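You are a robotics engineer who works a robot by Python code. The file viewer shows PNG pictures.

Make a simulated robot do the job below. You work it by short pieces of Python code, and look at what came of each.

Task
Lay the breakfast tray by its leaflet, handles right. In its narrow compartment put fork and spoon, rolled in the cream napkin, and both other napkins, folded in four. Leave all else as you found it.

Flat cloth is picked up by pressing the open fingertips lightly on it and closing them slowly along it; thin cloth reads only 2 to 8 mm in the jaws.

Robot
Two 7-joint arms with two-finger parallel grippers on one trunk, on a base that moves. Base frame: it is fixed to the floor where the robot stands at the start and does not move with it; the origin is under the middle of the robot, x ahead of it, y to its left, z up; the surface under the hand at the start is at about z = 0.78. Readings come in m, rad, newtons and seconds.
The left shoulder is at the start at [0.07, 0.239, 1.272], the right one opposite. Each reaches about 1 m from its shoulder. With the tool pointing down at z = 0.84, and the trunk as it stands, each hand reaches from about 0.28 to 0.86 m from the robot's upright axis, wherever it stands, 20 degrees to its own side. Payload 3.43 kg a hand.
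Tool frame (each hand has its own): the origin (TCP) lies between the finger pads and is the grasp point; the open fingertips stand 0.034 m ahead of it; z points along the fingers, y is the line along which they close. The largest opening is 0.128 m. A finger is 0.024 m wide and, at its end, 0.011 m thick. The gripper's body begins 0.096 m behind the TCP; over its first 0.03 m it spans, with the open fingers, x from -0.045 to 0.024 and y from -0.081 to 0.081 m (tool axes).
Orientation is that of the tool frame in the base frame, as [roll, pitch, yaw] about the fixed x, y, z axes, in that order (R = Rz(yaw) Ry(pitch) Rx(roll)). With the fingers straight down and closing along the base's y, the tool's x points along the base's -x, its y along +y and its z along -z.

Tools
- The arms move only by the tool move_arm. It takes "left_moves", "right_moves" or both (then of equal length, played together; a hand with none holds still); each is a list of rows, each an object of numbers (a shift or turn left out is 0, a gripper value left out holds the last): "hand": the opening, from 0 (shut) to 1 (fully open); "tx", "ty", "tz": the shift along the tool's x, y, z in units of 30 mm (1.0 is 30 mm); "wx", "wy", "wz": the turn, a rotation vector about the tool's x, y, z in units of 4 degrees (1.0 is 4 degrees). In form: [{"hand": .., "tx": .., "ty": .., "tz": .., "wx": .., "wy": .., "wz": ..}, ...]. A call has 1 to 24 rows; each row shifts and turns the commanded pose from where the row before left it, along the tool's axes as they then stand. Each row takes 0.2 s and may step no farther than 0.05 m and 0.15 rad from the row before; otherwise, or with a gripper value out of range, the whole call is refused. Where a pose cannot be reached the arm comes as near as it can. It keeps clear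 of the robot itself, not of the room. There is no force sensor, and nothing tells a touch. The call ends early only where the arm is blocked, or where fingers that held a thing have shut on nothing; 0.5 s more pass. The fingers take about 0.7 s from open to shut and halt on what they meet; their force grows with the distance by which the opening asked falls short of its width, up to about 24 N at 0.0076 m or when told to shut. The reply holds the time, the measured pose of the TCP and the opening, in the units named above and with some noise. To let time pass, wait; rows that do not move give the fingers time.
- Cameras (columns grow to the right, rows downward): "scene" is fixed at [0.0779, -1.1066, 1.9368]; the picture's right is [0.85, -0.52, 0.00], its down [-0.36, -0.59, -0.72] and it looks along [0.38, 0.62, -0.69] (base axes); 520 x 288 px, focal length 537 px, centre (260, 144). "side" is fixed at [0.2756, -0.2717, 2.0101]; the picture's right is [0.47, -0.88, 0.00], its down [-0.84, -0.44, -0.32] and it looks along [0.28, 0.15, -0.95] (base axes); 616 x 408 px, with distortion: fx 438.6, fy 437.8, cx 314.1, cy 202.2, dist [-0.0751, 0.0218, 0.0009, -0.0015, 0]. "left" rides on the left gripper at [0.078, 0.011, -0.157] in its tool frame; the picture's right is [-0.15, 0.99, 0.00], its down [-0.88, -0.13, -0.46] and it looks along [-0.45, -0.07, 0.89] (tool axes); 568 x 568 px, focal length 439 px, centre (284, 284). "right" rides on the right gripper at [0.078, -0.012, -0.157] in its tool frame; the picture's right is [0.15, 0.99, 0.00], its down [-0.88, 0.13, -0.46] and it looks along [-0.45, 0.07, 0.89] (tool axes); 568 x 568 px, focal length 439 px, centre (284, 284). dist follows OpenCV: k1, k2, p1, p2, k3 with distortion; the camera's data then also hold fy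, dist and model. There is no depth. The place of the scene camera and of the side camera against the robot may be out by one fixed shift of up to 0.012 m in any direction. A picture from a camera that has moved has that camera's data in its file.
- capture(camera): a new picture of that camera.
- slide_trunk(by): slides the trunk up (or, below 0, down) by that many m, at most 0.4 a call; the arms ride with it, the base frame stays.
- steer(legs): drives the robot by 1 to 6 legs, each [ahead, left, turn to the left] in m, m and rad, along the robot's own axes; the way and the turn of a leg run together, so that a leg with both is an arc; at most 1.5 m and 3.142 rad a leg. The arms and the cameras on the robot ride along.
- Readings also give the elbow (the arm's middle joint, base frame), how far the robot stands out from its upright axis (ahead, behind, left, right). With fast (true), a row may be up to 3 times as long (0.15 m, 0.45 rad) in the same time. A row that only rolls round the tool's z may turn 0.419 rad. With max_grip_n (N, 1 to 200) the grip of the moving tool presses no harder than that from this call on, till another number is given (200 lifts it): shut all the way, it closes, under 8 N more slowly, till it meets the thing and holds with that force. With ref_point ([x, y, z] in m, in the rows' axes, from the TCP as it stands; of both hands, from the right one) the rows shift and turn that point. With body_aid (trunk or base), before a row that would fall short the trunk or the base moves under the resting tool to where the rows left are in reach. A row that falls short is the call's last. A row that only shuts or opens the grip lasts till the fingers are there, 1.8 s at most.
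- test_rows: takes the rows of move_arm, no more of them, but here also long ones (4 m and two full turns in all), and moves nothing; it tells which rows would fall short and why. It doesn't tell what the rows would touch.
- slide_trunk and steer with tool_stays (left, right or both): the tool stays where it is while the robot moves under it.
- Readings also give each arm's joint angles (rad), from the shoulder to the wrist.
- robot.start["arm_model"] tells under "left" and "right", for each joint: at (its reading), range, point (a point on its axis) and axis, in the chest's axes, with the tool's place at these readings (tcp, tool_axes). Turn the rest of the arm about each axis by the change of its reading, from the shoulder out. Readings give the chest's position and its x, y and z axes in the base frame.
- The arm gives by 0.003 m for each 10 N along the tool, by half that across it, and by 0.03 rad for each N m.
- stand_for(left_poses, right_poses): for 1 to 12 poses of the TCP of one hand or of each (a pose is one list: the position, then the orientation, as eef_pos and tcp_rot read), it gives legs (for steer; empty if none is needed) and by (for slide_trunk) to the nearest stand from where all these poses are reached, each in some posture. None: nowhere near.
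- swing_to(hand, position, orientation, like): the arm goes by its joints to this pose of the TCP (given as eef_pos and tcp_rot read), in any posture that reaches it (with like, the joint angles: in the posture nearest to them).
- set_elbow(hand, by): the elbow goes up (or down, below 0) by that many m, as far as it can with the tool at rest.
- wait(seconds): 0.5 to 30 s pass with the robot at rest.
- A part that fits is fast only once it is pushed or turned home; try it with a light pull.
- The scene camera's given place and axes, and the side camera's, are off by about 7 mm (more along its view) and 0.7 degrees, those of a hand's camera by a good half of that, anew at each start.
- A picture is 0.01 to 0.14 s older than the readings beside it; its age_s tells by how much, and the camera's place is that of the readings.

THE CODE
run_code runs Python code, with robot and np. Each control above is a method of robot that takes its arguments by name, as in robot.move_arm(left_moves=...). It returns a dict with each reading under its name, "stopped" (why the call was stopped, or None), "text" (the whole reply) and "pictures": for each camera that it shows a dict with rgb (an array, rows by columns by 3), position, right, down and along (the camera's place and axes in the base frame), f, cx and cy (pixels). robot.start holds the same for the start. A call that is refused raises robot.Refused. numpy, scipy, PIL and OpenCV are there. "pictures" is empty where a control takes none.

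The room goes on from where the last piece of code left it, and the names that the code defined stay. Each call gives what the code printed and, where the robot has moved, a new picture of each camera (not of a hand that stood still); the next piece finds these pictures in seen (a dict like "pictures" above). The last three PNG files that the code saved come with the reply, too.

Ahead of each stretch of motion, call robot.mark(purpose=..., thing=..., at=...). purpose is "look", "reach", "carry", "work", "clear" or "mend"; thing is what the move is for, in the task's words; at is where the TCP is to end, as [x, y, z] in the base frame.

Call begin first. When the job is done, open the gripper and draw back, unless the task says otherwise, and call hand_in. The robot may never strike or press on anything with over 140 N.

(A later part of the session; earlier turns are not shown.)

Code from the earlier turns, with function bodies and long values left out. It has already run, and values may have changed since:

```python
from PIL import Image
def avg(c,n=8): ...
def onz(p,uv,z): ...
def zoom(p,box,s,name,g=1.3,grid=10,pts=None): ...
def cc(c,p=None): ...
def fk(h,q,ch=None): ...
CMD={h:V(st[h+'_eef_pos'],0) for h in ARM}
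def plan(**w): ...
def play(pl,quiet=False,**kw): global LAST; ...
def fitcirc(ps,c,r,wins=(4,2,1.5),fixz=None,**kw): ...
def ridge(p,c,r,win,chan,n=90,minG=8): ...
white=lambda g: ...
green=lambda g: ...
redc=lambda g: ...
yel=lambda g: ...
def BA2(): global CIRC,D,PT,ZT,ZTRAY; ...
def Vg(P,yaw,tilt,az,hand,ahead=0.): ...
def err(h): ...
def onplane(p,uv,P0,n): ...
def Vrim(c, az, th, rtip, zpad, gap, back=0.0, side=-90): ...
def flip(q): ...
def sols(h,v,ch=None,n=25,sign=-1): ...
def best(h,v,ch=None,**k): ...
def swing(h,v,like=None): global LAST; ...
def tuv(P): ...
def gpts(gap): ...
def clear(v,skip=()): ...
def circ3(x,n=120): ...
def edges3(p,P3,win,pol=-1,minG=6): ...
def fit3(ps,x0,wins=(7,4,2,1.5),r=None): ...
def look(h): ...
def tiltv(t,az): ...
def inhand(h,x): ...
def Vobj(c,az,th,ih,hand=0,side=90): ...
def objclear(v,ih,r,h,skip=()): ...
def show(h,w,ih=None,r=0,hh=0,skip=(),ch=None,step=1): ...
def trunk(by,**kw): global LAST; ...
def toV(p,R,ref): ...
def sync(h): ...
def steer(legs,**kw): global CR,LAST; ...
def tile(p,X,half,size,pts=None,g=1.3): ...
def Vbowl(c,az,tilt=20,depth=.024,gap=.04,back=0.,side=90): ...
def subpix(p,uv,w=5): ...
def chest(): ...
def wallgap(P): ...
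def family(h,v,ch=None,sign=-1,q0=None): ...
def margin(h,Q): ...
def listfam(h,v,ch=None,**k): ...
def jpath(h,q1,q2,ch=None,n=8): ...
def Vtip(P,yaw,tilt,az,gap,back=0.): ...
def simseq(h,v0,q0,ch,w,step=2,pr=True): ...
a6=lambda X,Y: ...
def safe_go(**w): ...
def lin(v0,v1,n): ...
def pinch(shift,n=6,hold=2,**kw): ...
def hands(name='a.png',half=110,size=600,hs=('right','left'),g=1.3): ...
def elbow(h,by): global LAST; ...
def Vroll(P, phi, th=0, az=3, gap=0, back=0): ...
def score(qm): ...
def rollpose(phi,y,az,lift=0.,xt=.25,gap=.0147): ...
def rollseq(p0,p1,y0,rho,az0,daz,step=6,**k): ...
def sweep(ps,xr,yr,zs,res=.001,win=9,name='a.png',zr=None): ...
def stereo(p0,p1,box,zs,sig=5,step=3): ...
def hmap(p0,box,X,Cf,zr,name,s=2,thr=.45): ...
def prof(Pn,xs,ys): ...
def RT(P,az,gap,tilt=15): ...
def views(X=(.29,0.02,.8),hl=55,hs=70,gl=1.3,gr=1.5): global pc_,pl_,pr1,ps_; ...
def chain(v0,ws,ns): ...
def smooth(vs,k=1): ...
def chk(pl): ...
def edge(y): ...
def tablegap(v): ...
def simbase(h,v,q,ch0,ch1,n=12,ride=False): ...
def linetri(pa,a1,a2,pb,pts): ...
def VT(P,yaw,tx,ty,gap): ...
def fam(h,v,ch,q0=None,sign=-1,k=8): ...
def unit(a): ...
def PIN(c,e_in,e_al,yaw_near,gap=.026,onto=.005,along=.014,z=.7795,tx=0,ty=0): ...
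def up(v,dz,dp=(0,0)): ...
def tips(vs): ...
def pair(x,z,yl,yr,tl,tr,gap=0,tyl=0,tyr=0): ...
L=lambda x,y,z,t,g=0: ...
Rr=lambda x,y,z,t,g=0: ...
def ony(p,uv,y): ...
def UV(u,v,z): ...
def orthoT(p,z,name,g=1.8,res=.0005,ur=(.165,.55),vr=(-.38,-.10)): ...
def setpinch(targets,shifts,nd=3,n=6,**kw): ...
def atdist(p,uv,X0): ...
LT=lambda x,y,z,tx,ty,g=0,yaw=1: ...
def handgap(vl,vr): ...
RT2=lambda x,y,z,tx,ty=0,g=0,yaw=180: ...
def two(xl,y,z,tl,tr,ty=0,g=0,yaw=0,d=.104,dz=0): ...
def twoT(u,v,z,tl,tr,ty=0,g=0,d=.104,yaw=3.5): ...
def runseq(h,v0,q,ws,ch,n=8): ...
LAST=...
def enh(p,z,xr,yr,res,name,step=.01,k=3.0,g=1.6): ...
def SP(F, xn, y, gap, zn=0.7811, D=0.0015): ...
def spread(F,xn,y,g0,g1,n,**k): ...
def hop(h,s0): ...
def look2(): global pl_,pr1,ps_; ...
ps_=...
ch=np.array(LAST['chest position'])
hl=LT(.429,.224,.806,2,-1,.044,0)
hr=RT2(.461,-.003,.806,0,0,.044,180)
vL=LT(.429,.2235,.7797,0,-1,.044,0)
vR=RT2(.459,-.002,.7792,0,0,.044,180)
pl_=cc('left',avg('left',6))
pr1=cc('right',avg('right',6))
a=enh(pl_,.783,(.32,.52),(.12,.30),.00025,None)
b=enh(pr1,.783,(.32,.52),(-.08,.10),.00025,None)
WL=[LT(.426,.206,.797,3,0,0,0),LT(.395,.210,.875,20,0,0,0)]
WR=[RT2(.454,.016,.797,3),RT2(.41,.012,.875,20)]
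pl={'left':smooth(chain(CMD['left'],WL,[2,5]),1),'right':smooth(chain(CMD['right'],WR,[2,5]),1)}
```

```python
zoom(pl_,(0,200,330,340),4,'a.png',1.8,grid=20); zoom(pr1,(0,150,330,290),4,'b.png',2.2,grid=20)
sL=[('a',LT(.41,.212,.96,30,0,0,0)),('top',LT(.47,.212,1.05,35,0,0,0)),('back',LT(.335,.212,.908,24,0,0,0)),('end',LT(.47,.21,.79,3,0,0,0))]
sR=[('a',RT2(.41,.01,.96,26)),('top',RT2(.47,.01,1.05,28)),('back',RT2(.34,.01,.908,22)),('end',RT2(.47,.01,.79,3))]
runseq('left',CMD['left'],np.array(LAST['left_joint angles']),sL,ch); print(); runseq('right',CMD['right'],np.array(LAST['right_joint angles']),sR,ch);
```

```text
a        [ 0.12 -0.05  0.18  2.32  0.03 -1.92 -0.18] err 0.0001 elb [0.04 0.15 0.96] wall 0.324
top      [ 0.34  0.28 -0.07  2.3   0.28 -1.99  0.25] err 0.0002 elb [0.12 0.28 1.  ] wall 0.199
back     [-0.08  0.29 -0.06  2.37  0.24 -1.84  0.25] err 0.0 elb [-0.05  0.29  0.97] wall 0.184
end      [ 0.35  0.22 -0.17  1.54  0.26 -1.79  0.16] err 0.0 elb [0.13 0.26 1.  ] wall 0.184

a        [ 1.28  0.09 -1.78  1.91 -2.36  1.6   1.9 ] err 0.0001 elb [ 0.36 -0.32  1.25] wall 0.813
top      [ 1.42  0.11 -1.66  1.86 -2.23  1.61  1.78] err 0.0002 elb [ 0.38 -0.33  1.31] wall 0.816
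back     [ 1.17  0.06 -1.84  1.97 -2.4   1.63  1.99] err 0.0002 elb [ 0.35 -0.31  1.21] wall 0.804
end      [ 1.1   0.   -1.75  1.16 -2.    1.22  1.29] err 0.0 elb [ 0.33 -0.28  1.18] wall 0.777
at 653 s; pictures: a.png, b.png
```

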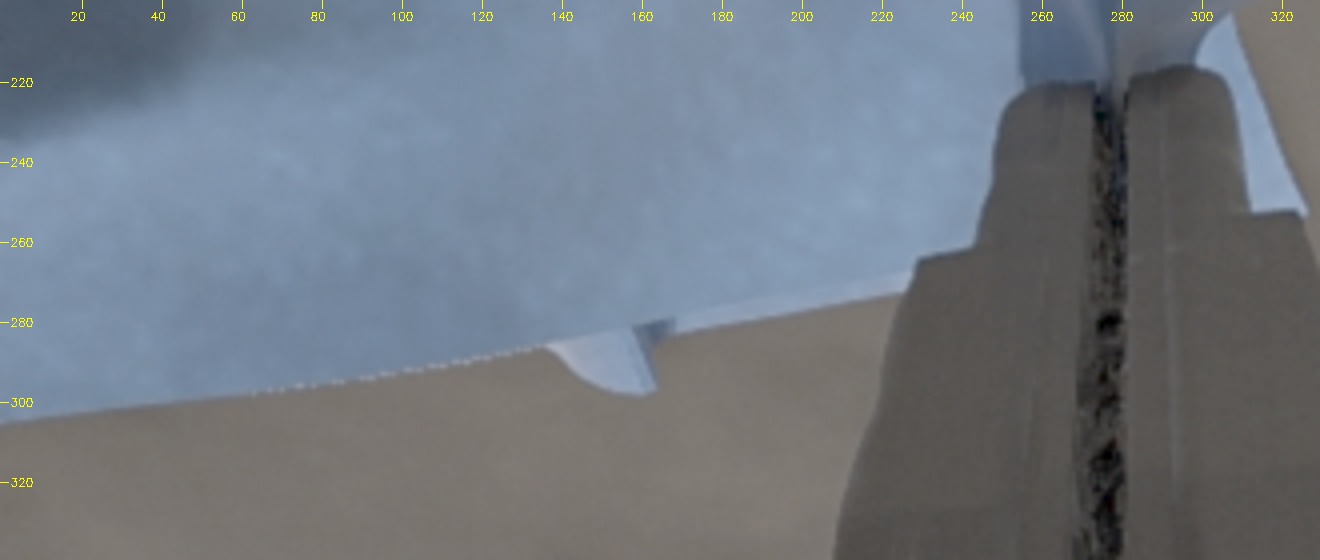

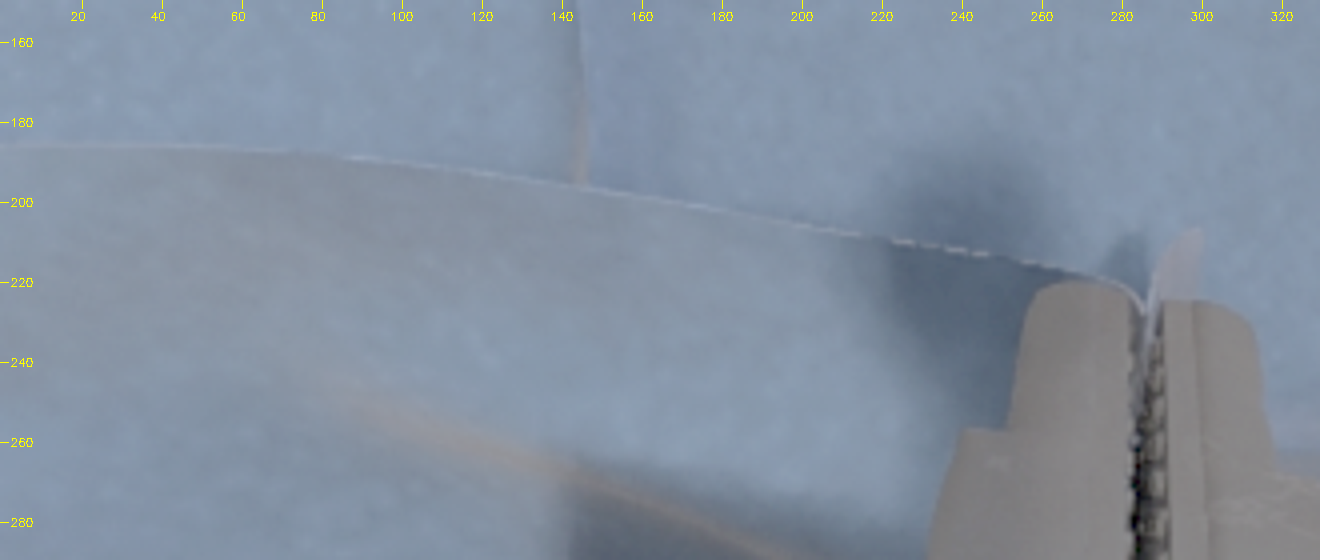

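```python
WL=[LT(.405,.202,.96,31,0,0,0),LT(.462,.189,1.052,38,0,0,0)]; WR=[RT2(.41,.002,.96,26),RT2(.462,-.011,1.052,30)]
pl={'left':smooth(chain(CMD['left'],WL+[WL[-1]],[4,5,1]),1),'right':smooth(chain(CMD['right'],WR+[WR[-1]],[4,5,1]),1)}
print(min(handgap(a,b) for a,b in zip(pl['left'],pl['right'])))
if chk(pl):
    robot.mark(purpose='mend',thing='blue napkin',at=list(WL[-1][:3]))
    play(pl,max_grip_n=8); views((.46,.09,.86),70,80,1.6,1.7)
```

```text
0.07012098553186148
every row is in reach
left ik 0.0002 q [ 0.32 -0.15  0.19  2.35 -0.08 -1.99 -0.26] dq 0.07 wall 0.325 step 0.021 0.048 ('wall', 241.9, 'zf', 0.8728, 'zb', 0.989) zb 0.989
right ik 0.0 q [ 1.42  0.15 -1.68  1.95 -2.27  1.63  1.82] dq 0.05 wall 0.813 step 0.021 0.026 ('rim3', 108.2, 'zf', 0.8728, 'zb', 0.9818) zb 0.9818
left [0.4417 0.189  1.0789] err mm [0.6 0.  0.1] deg [-0.3  0.2  0. ] gap 0.0021 q [ 0.31 -0.06  0.13  2.37 -0.01 -2.01 -0.14] elb [0.114, 0.143, 0.984]
right [ 0.4447 -0.0116  1.0828] err mm [-0.3 -0.6  1.4] deg [-0.3 -0.1  0.1] gap 0.0023 q [ 1.44  0.15 -1.69  1.96 -2.26  1.64  1.83] elb [0.378, -0.344, 1.32]
t 655.7 chest [-0.1123, -0.0748, 1.3811] stopped None
at 656 s; pictures: scene, right, left, side, a.png
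```

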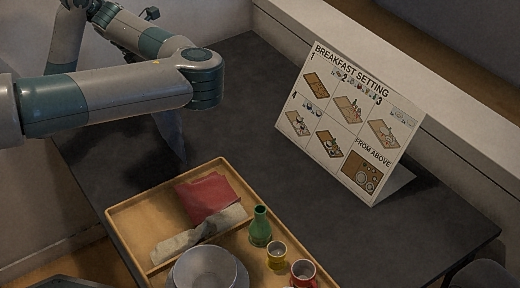

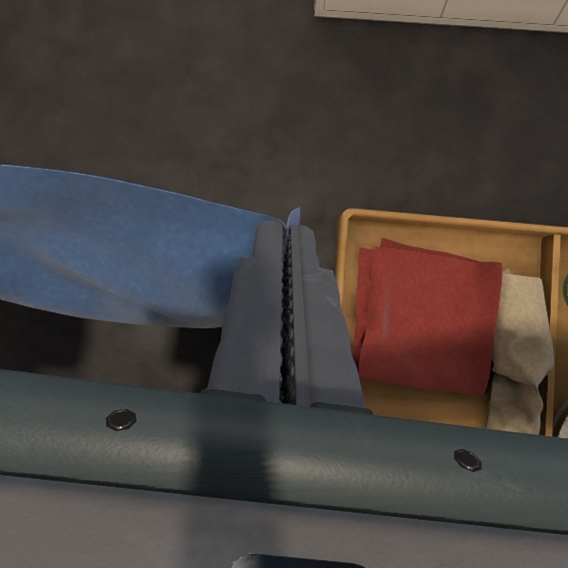

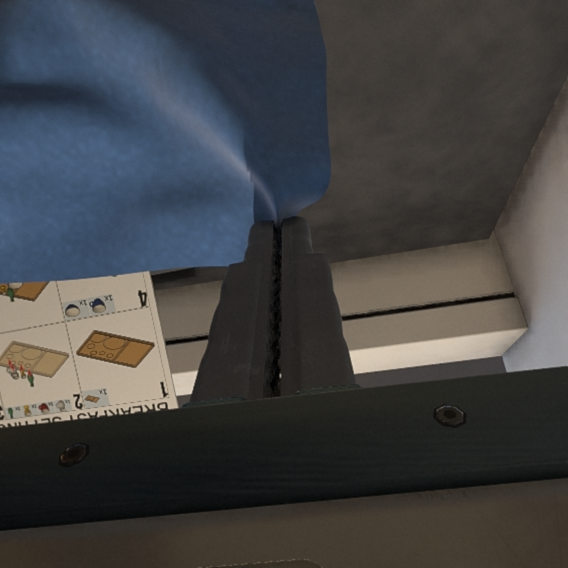

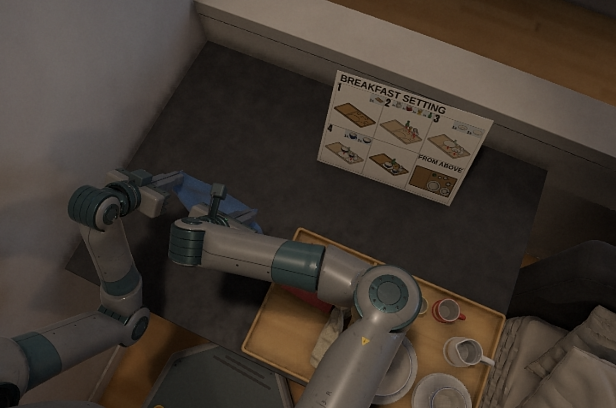

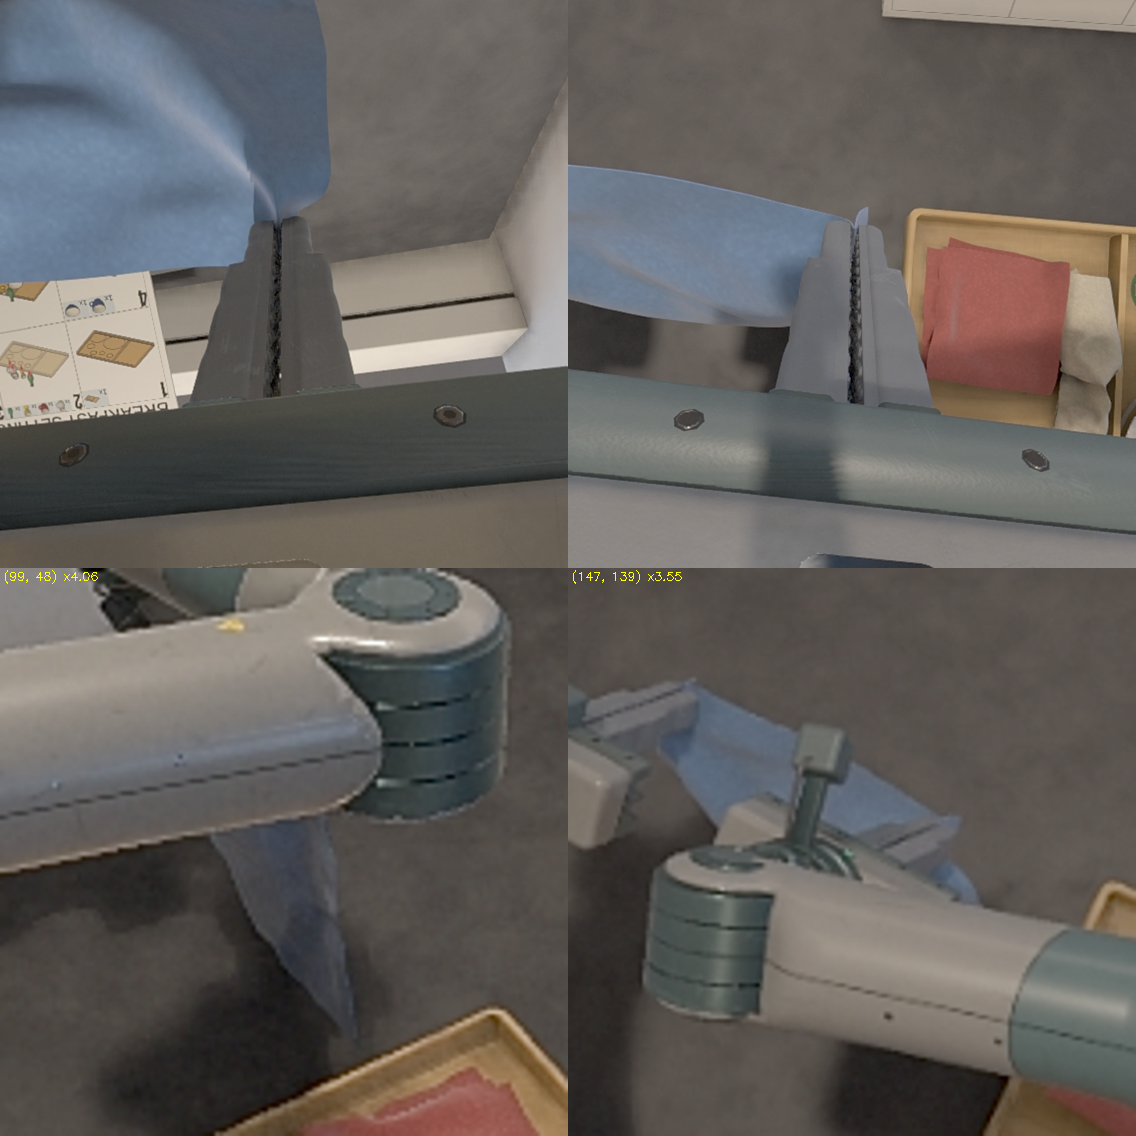

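```python
pc_=cc('scene',avg('scene',10))
zoom(pc_,(135,100,215,180),11,'a.png',3.0,grid=10)
for y in (-.03,-.055): print(y,ony(pc_,(186.5,165.5),y).round(3))
print(onz(pc_,(186.5,165.5),.781).round(3))
for uv in [(0,300),(100,322),(200,327)]: print(uv,onz(pr1,uv,.79).round(3),onz(pr1,uv,.85).round(3),onz(pr1,uv,.95).round(3))
```

```text
-0.03 [ 0.452 -0.03   0.767]
-0.055 [ 0.443 -0.055  0.794]
[ 0.447 -0.043  0.781]
(0, 300) [0.403 0.249 0.79 ] [0.407 0.217 0.85 ] [0.414 0.164 0.95 ]
(100, 322) [0.394 0.148 0.79 ] [0.399 0.129 0.85 ] [0.408 0.098 0.95 ]
(200, 327) [0.403 0.046 0.79 ] [0.407 0.041 0.85 ] [0.413 0.031 0.95 ]
at 656 s; pictures: a.png
```

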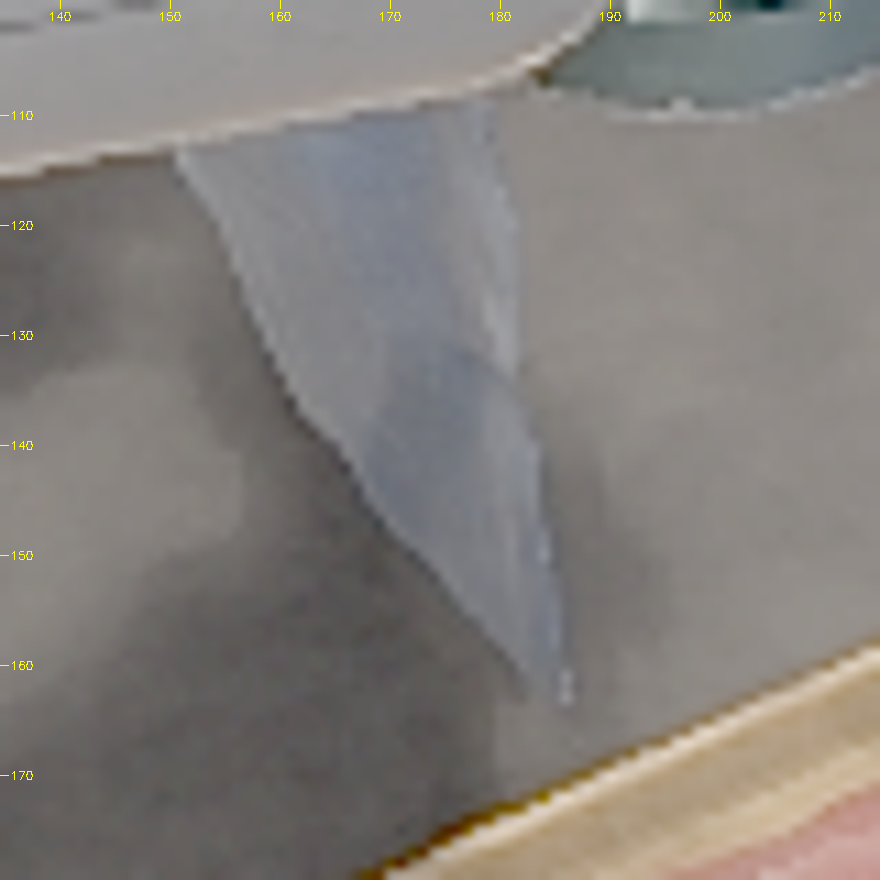

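```python
WL=[LT(.535,.189,1.058,36,0,0,0),LT(.485,.189,1.022,34,0,0,0),LT(.332,.189,.912,24,0,0,0)]; WR=[RT2(.535,-.011,1.058,28),RT2(.485,-.011,1.022,27),RT2(.332,-.011,.912,22)]
pl={'left':smooth(chain(CMD['left'],WL,[4,3,9]),1),'right':smooth(chain(CMD['right'],WR,[4,3,9]),1)}
print(min(handgap(a,b) for a,b in zip(pl['left'],pl['right'])))
if chk(pl):
    robot.mark(purpose='work',thing='blue napkin',at=list(WL[-1][:3]))
    play(pl,max_grip_n=8); views((.41,.09,.80),70,80,1.6,1.7)
    enh(ps_,.781,(.28,.56),(-.10,.28),.0005,'b.png',.02)
```

```text
0.07200035276880434
every row is in reach
left ik 0.0001 q [-0.03 -0.22  0.24  2.4  -0.09 -1.9  -0.35] dq 0.06 wall 0.387 step 0.02 0.019 ('wall', 258.5, 'zf', 0.9089, 'zb', 1.021) zb 1.021
right ik 0.0002 q [ 1.18  0.1  -1.85  2.03 -2.41  1.64  2.02] dq 0.06 wall 0.823 step 0.021 0.01 ('rim3', 121.9, 'zf', 0.9094, 'zb', 1.0157) zb 1.0157
left [0.3193 0.1883 0.9431] err mm [ 1.1 -0.7  0. ] deg [-0.1 -0.   0.2] gap 0.0021 q [-0.06 -0.09  0.14  2.4  -0.01 -1.91 -0.17] elb [-0.042, 0.132, 0.953]
right [ 0.3194 -0.0118  0.9445] err mm [ 0.1 -0.8  1. ] deg [0.1 0.2 0. ] gap 0.0023 q [ 1.17  0.1  -1.84  2.04 -2.41  1.66  2.01] elb [0.346, -0.327, 1.207]
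t 660.1 chest [-0.1134, -0.0748, 1.3814] stopped None
at 660 s; pictures: scene, right, left, side, a.png, b.png
```

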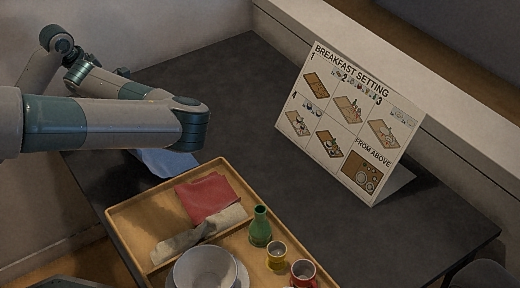

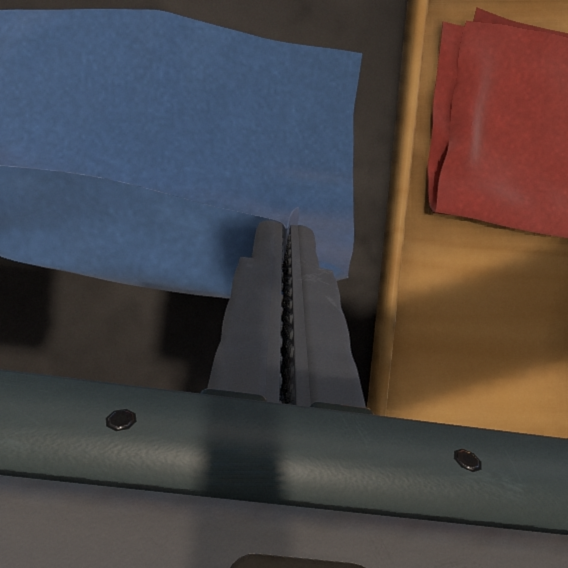

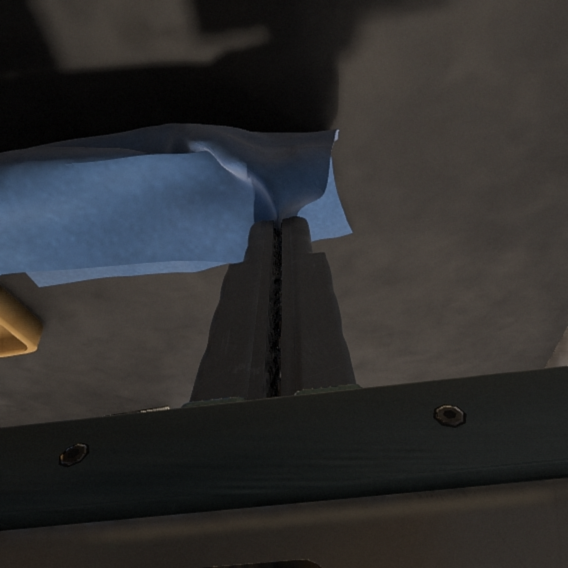

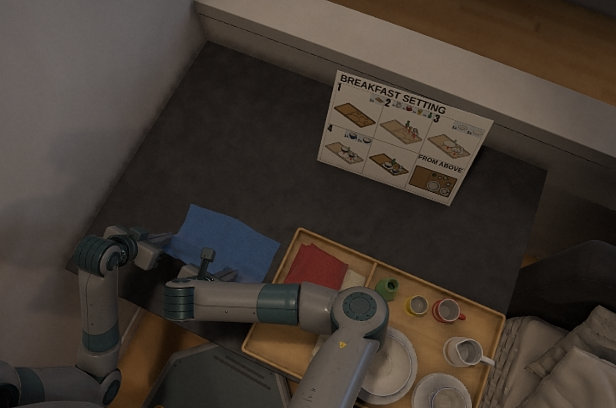

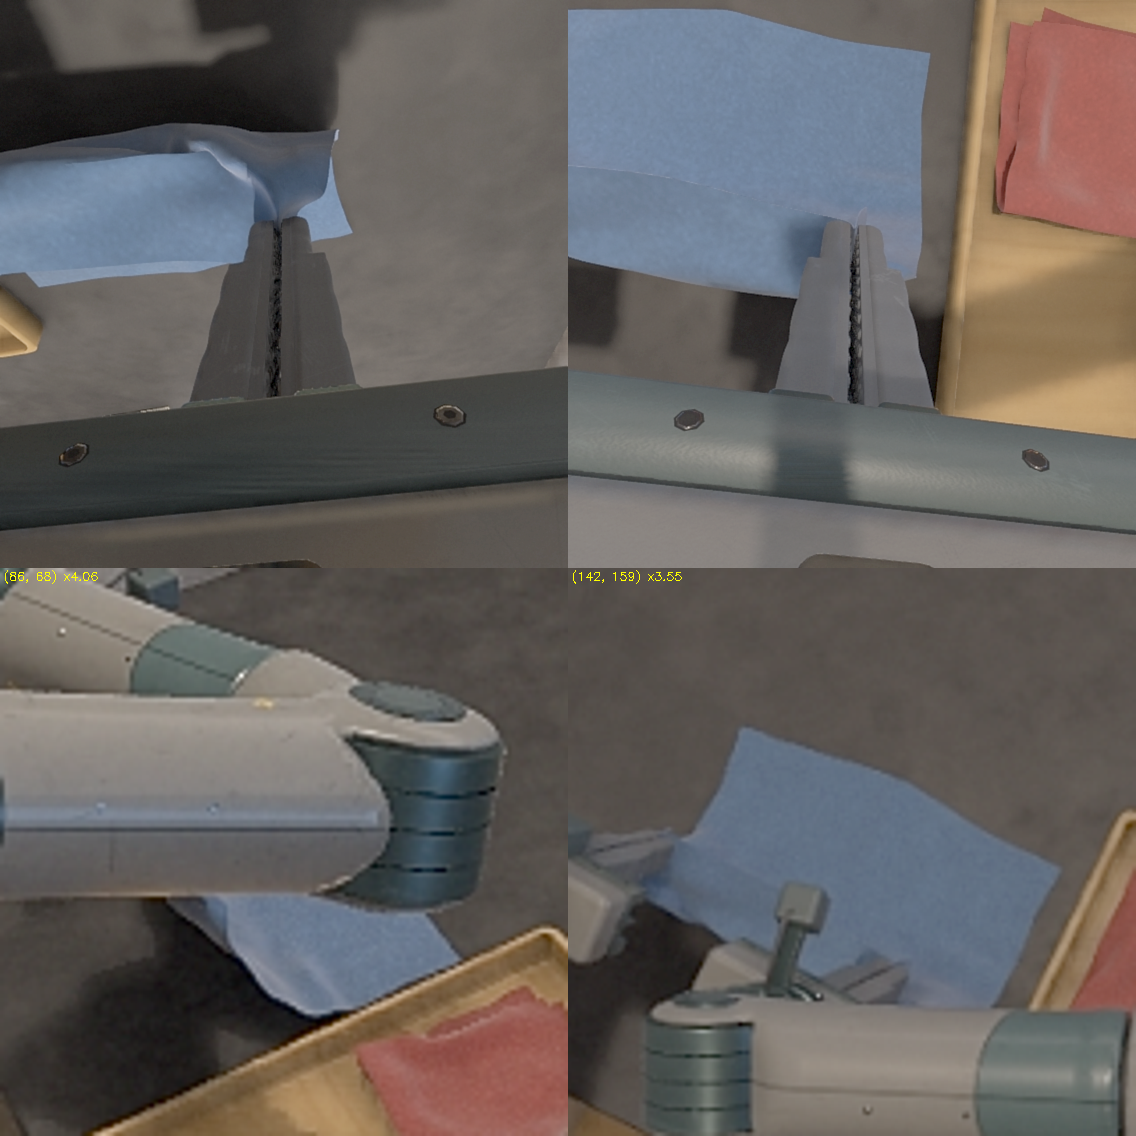

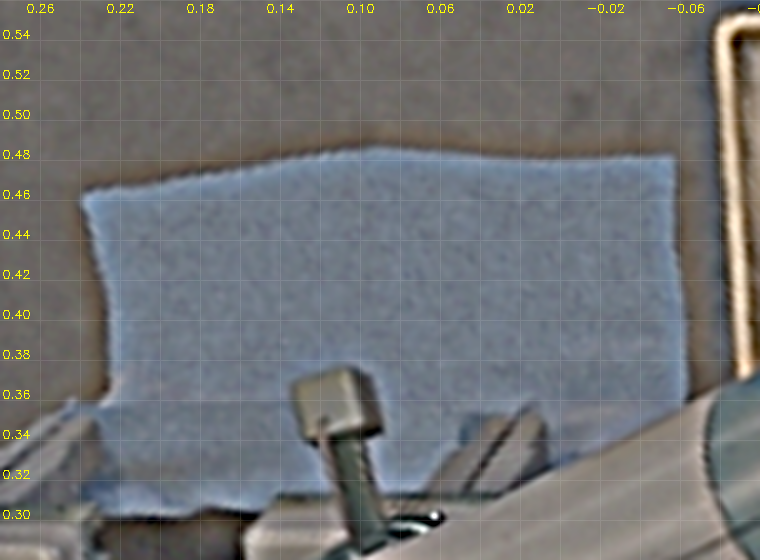

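```python
WL=[LT(.330,.1895,.898,21,0,0,0),LT(.440,.190,.791,2,0,0,0)]; WR=[RT2(.337,-.0105,.902,19),RT2(.454,-.010,.791,2)]
pl={'left':smooth(chain(CMD['left'],WL,[2,9]),1),'right':smooth(chain(CMD['right'],WR,[2,9]),1)}
print(min(handgap(a,b) for a,b in zip(pl['left'],pl['right'])))
def look3(xr=(.29,.51)):
    global pl_,pr1,ps_
    pl_=cc('left',avg('left',6)); pr1=cc('right',avg('right',6)); ps_=cc('side',avg('side',6))
    a=enh(pl_,.783,xr,(.08,.28),.000275,None); b=enh(pr1,.783,xr,(-.08,.12),.000275,None)
    Image.fromarray(np.hstack([a[:800],b[:800]])).save('a.png')
    enh(ps_,.783,(.26,.54),(-.10,.28),.0005,'b.png',.02)
if chk(pl):
    robot.mark(purpose='work',thing='blue napkin',at=list(WL[-1][:3]))
    play(pl,max_grip_n=8); look3()
```

```text
0.07200094082993697
every row is in reach
left ik 0.0001 q [ 0.29 -0.05  0.12  1.63 -0.08 -1.87 -0.13] dq 0.1 wall 0.333 step 0.018 0.037 ('rim3', 235.6, 'zf', 0.7926, 'zb', 0.9201) zb 0.9201
right ik 0.0 q [ 1.1   0.06 -1.75  1.25 -2.01  1.23  1.32] dq 0.11 wall 0.803 step 0.019 0.033 ('rim3', 60.6, 'zf', 0.7926, 'zb', 0.9194) zb 0.9194
left [0.4393 0.1891 0.825 ] err mm [ 0.5 -0.9  0. ] deg [ 0.2 -0.   0.2] gap 0.0021 q [ 0.28 -0.04  0.11  1.64 -0.08 -1.88 -0.12] elb [0.102, 0.149, 0.979]
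right [ 0.4524 -0.0104  0.8259] err mm [-0.4 -0.4  0.9] deg [ 0.2 -0.1 -0.1] gap 0.0023 q [ 1.1   0.07 -1.74  1.28 -2.03  1.24  1.34] elb [0.333, -0.311, 1.181]
t 663.0 chest [-0.1121, -0.0747, 1.3814] stopped None
at 663 s; pictures: scene, right, left, side, a.png, b.png
```

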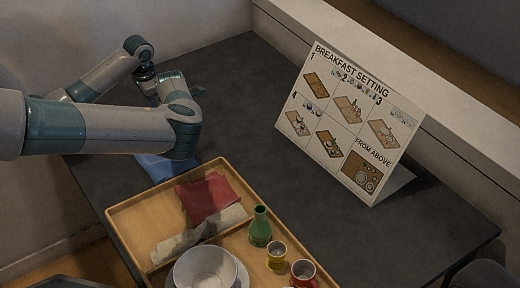

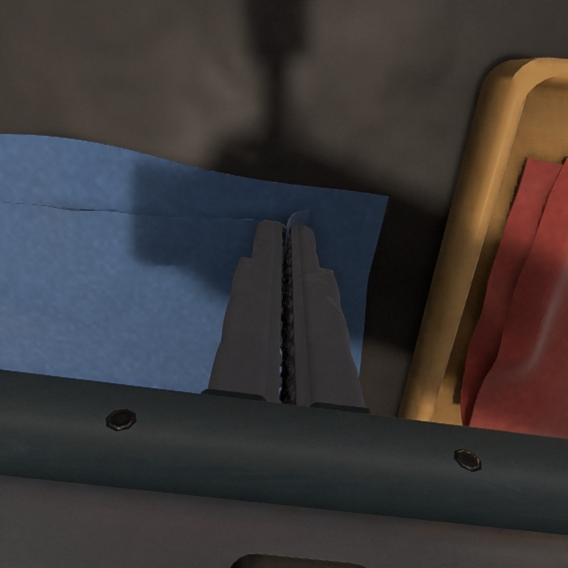

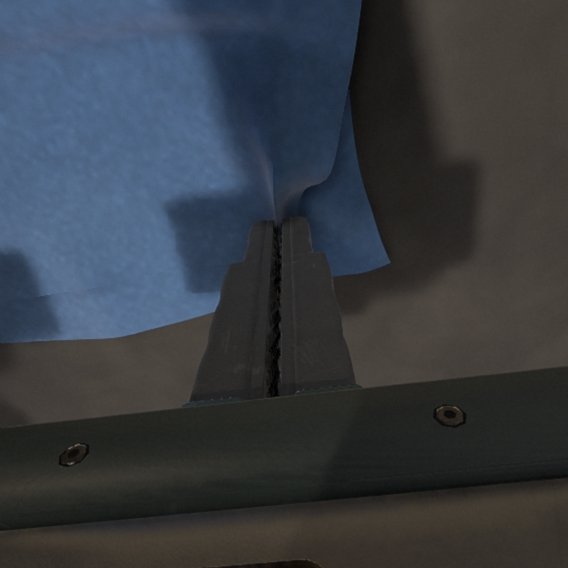

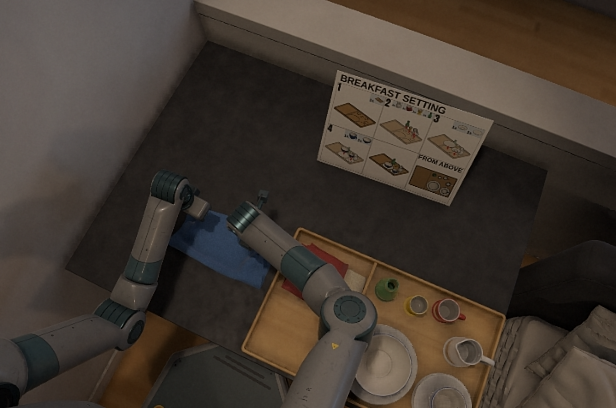

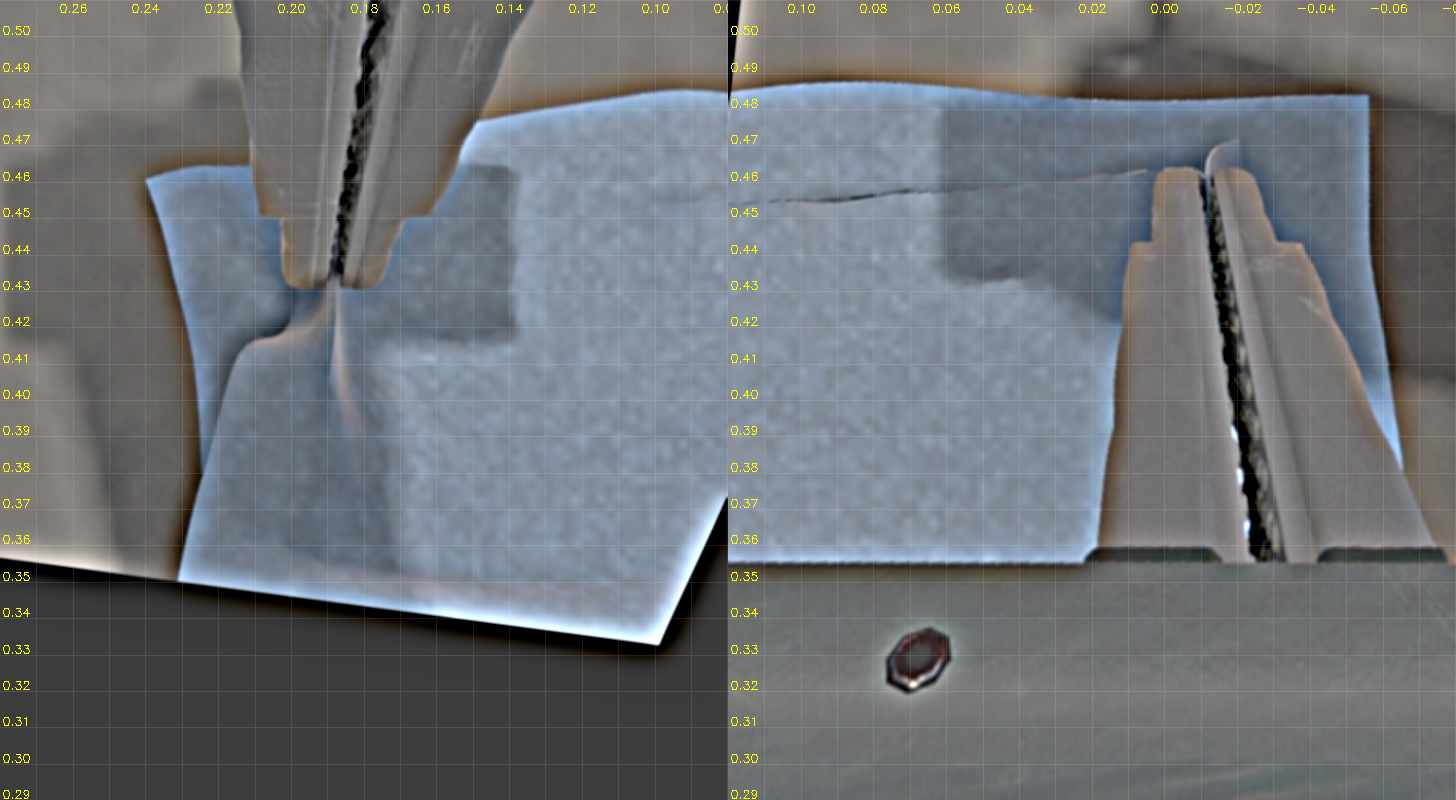

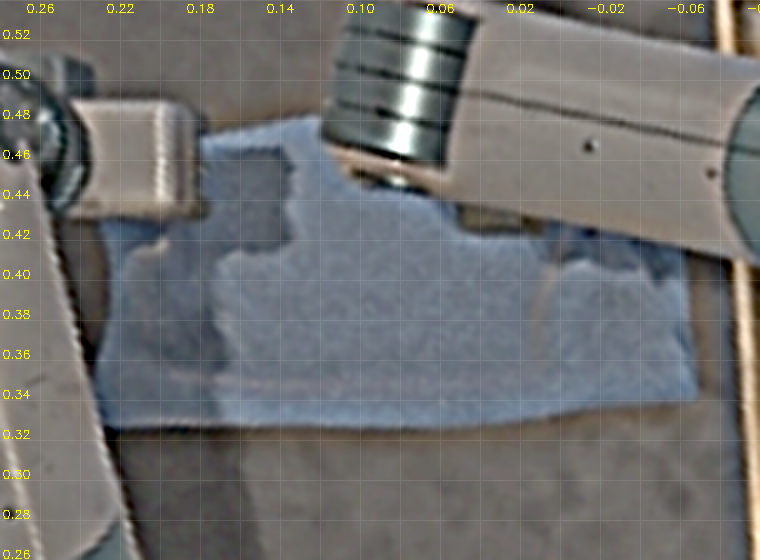

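```python
WL=[LT(.453,.190,.786,0,0,0,0),LT(.454,.190,.7815,0,0,0,0),LT(.454,.211,.7815,0,0,.042,0),LT(.454,.211,.7815,0,0,.042,0),LT(.452,.211,.815,5,0,.042,0)]
WR=[RT2(.466,-.010,.786,0),RT2(.467,-.010,.781,0),RT2(.467,-.031,.781,0,0,.042),RT2(.467,-.031,.781,0,0,.042),RT2(.467,-.029,.818,0,0,.042)]
ns=[2,1,6,1,2]
pl={'left':chain(CMD['left'],WL,ns),'right':chain(CMD['right'],WR,ns)}
if chk(pl):
    robot.mark(purpose='work',thing='blue napkin',at=list(WL[2][:3]))
    play(pl,max_grip_n=12); look3()
```

```text
every row is in reach
left ik 0.0002 q [ 0.3  -0.02  0.14  1.68 -0.05 -1.89 -0.15] dq 0.08 wall 0.318 step 0.017 0.044 ('rim3', 229.5, 'zf', 0.7835, 'zb', 0.9115) zb 0.9115
right ik 0.0001 q [ 1.14  0.1  -1.71  1.28 -1.95  1.28  1.26] dq 0.05 wall 0.79 step 0.019 0.017 ('rim3', 17.9, 'zf', 0.783, 'zb', 0.911) zb 0.911
left [0.4496 0.2106 0.8484] err mm [ 0.6 -0.4 -0.5] deg [0.2 0.2 0.2] gap 0.0422 q [ 0.3  -0.02  0.14  1.69 -0.05 -1.9  -0.15] elb [0.107, 0.162, 0.981]
right [ 0.4672 -0.0294  0.8527] err mm [ 0.2 -0.4  0.7] deg [ 0.1  0.1 -0. ] gap 0.0424 q [ 1.14  0.11 -1.73  1.3  -1.94  1.27  1.28] elb [0.343, -0.327, 1.2]
t 666.3 chest [-0.1116, -0.0746, 1.3815] stopped None
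at 666 s; pictures: scene, right, left, side, a.png, b.png
```

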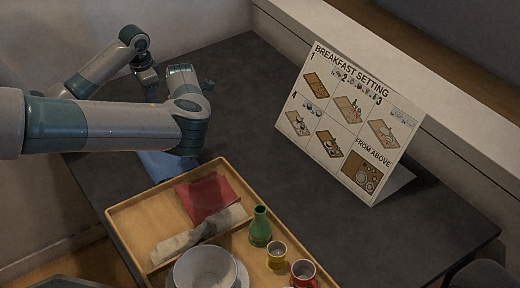

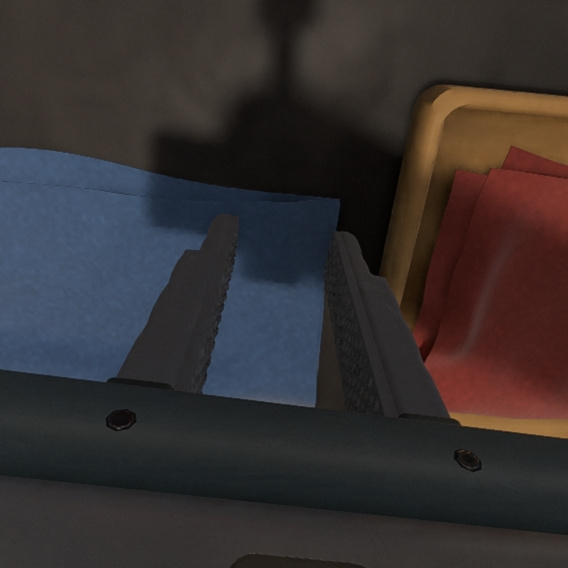

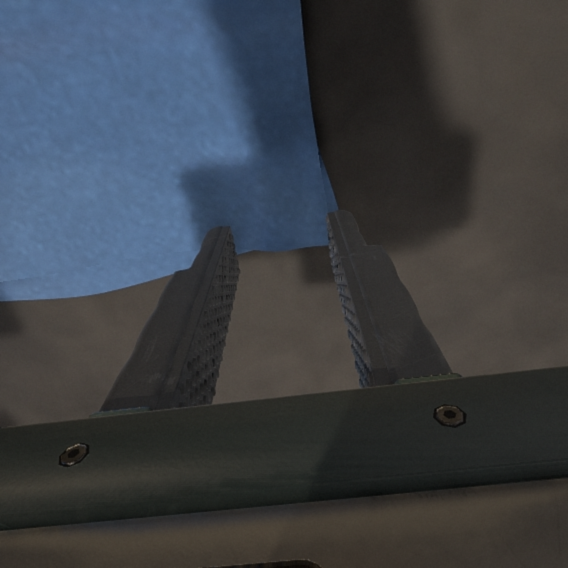

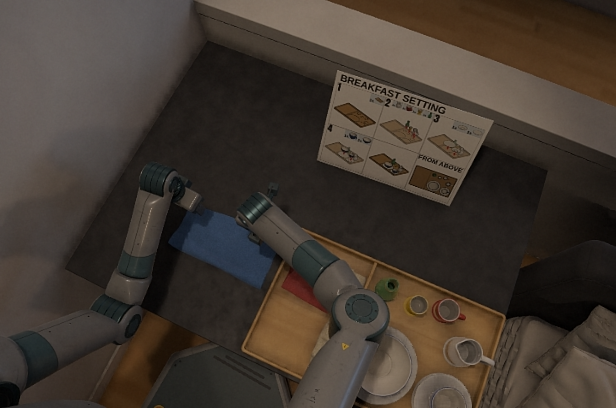

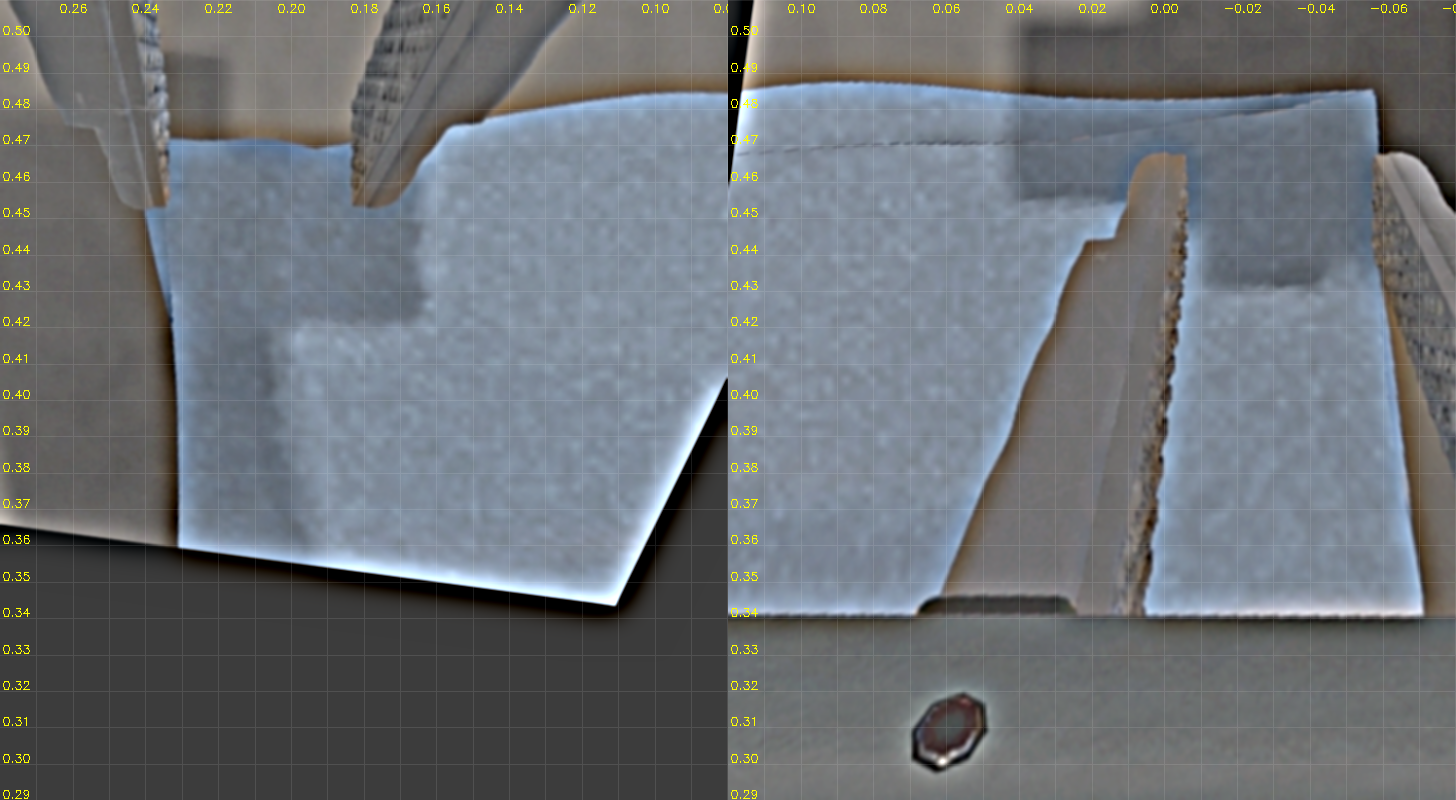

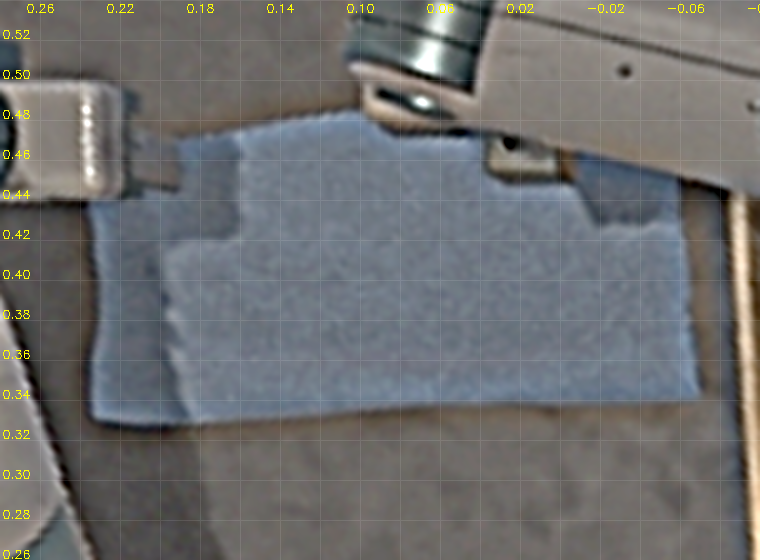

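```python
ch=np.array(LAST['chest position']); q0=np.array(LAST['left_joint angles'])
D2=.113
def TW(z,tl=4,tr=-5,g=0,dx=0,dy=0): return two(.360+dx,.0835+dy,z,tl,tr,0,g,3.4,D2)
vh=TW(.835,g=.042)[0]
seq=[('pin',TW(.7798)),('lift',TW(.95,dx=-.04,dy=-.03)),('rim',twoT(.221,-.066,.927,6,-6,0,d=D2)),('r2',twoT(.221,-.14,.885,5,-6,5,d=D2)),('in',twoT(.221,-.27,.80,5,-6,12,d=D2)),('out',twoT(.221,-.26,.89,8,-6,10,d=D2))]
F=family('left',vh,ch,sign=-1,q0=q0); EL=np.array([fk('left',q,ch)[2][3] for q in F])
for yy in (.33,.36,.38):
    i=np.argmin(np.abs(EL[:,1]-yy)+10*(EL[:,2]>1.2)); print('---',F[i].round(2),EL[i].round(2),wallgap(EL[i]).round(3)); runseq('left',vh,F[i],[(n,s[0]) for n,s in seq],ch)
print('right'); runseq('right',CMD['right'],np.array(LAST['right_joint angles']),[('hov',TW(.82)[1])]+[(n,s[1]) for n,s in seq],ch)
print([round(handgap(*s),3) for n,s in seq]); print([clear(s[0])[:2] for n,s in seq],[clear(s[1])[:2] for n,s in seq])
```

```text
--- [ 0.11 -0.27  0.01  1.97 -0.3  -1.99 -0.07] [0.03 0.05 0.97] 0.426
pin      [ 0.07 -0.26  0.03  1.85 -0.27 -1.83 -0.05] err 0.0001 elb [0.01 0.06 0.97] wall 0.42
lift     [-0.01 -0.38 -0.12  2.25 -0.48 -1.99 -0.13] err 0.0689 elb [-0.02  0.    0.99] wall 0.42
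rim      [-0.26 -0.38 -0.51  2.33 -0.58 -1.99  0.14] err 0.0689 elb [-0.12 -0.01  1.  ] wall 0.471
r2       [-0.17 -0.38 -0.66  2.05 -0.6  -1.99  0.39] err 0.038 elb [-0.09 -0.01  0.99] wall 0.476
in       [ 0.22 -0.38 -1.03  1.4  -0.19 -1.97  1.07] err 0.0236 elb [ 0.05 -0.02  1.01] wall 0.482
out      [ 0.06 -0.38 -0.96  1.72 -0.44 -1.99  0.84] err 0.0433 elb [-0.01 -0.02  1.  ] wall 0.493
--- [ 0.11 -0.27  0.01  1.97 -0.3  -1.99 -0.07] [0.03 0.05 0.97] 0.426
pin      [ 0.07 -0.26  0.03  1.85 -0.27 -1.83 -0.05] err 0.0001 elb [0.01 0.06 0.97] wall 0.42
lift     [-0.01 -0.38 -0.12  2.25 -0.48 -1.99 -0.13] err 0.0689 elb [-0.02  0.    0.99] wall 0.42
rim      [-0.26 -0.38 -0.51  2.33 -0.58 -1.99  0.14] err 0.0689 elb [-0.12 -0.01  1.  ] wall 0.471
r2       [-0.17 -0.38 -0.66  2.05 -0.6  -1.99  0.39] err 0.038 elb [-0.09 -0.01  0.99] wall 0.476
in       [ 0.22 -0.38 -1.03  1.4  -0.19 -1.97  1.07] err 0.0236 elb [ 0.05 -0.02  1.01] wall 0.482
out      [ 0.06 -0.38 -0.96  1.72 -0.44 -1.99  0.84] err 0.0433 elb [-0.01 -0.02  1.  ] wall 0.493
--- [ 0.11 -0.27  0.01  1.97 -0.3  -1.99 -0.07] [0.03 0.05 0.97] 0.426
pin      [ 0.07 -0.26  0.03  1.85 -0.27 -1.83 -0.05] err 0.0001 elb [0.01 0.06 0.97] wall 0.42
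lift     [-0.01 -0.38 -0.12  2.25 -0.48 -1.99 -0.13] err 0.0689 elb [-0.02  0.    0.99] wall 0.42
rim      [-0.26 -0.38 -0.51  2.33 -0.58 -1.99  0.14] err 0.0689 elb [-0.12 -0.01  1.  ] wall 0.471
r2       [-0.17 -0.38 -0.66  2.05 -0.6  -1.99  0.39] err 0.038 elb [-0.09 -0.01  0.99] wall 0.476
in       [ 0.22 -0.38 -1.03  1.4  -0.19 -1.97  1.07] err 0.0236 elb [ 0.05 -0.02  1.01] wall 0.482
out      [ 0.06 -0.38 -0.96  1.72 -0.44 -1.99  0.84] err 0.0433 elb [-0.01 -0.02  1.  ] wall 0.493
right
hov      [ 1.12 -0.25 -1.68  0.76 -1.81  1.31  1.  ] err 0.0 elb [ 0.32 -0.18  1.2 ] wall 0.672
pin      [ 1.06 -0.31 -1.69  0.58 -1.82  1.24  0.9 ] err 0.0001 elb [ 0.3  -0.15  1.18] wall 0.645
lift     [ 1.29 -0.04 -1.61  1.33 -1.75  1.49  1.32] err 0.0001 elb [ 0.36 -0.26  1.26] wall 0.645
rim      [ 1.23  0.24 -1.67  1.83 -1.83  1.48  1.56] err 0.0 elb [ 0.35 -0.38  1.24] wall 0.761
r2       [ 1.16  0.45 -1.69  1.9  -1.91  1.33  1.43] err 0.0002 elb [ 0.32 -0.47  1.22] wall 0.879
in       [ 1.03  0.75 -1.72  1.81 -1.91  1.04  1.05] err 0.0002 elb [ 0.24 -0.58  1.2 ] wall 0.967
out      [ 1.16  0.77 -1.68  1.98 -1.85  1.2   1.17] err 0.0002 elb [ 0.26 -0.59  1.25] wall 1.071
[np.float64(0.039), np.float64(0.039), np.float64(0.051), np.float64(0.047), np.float64(0.047), np.float64(0.054)]
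[('rim3', 146.5), ('rim3', 195.1), ('rim3', 123.5), ('rim3', 78.1), ('rim1', 25.8), ('rim1', 83.9)] [('rim3', 144.6), ('rim3', 194.7), ('rim3', 123.4), ('rim3', 78.2), ('bowl', 62.7), ('rim4', 116.4)]
at 666 s; pictures: none, as the robot has not moved
```

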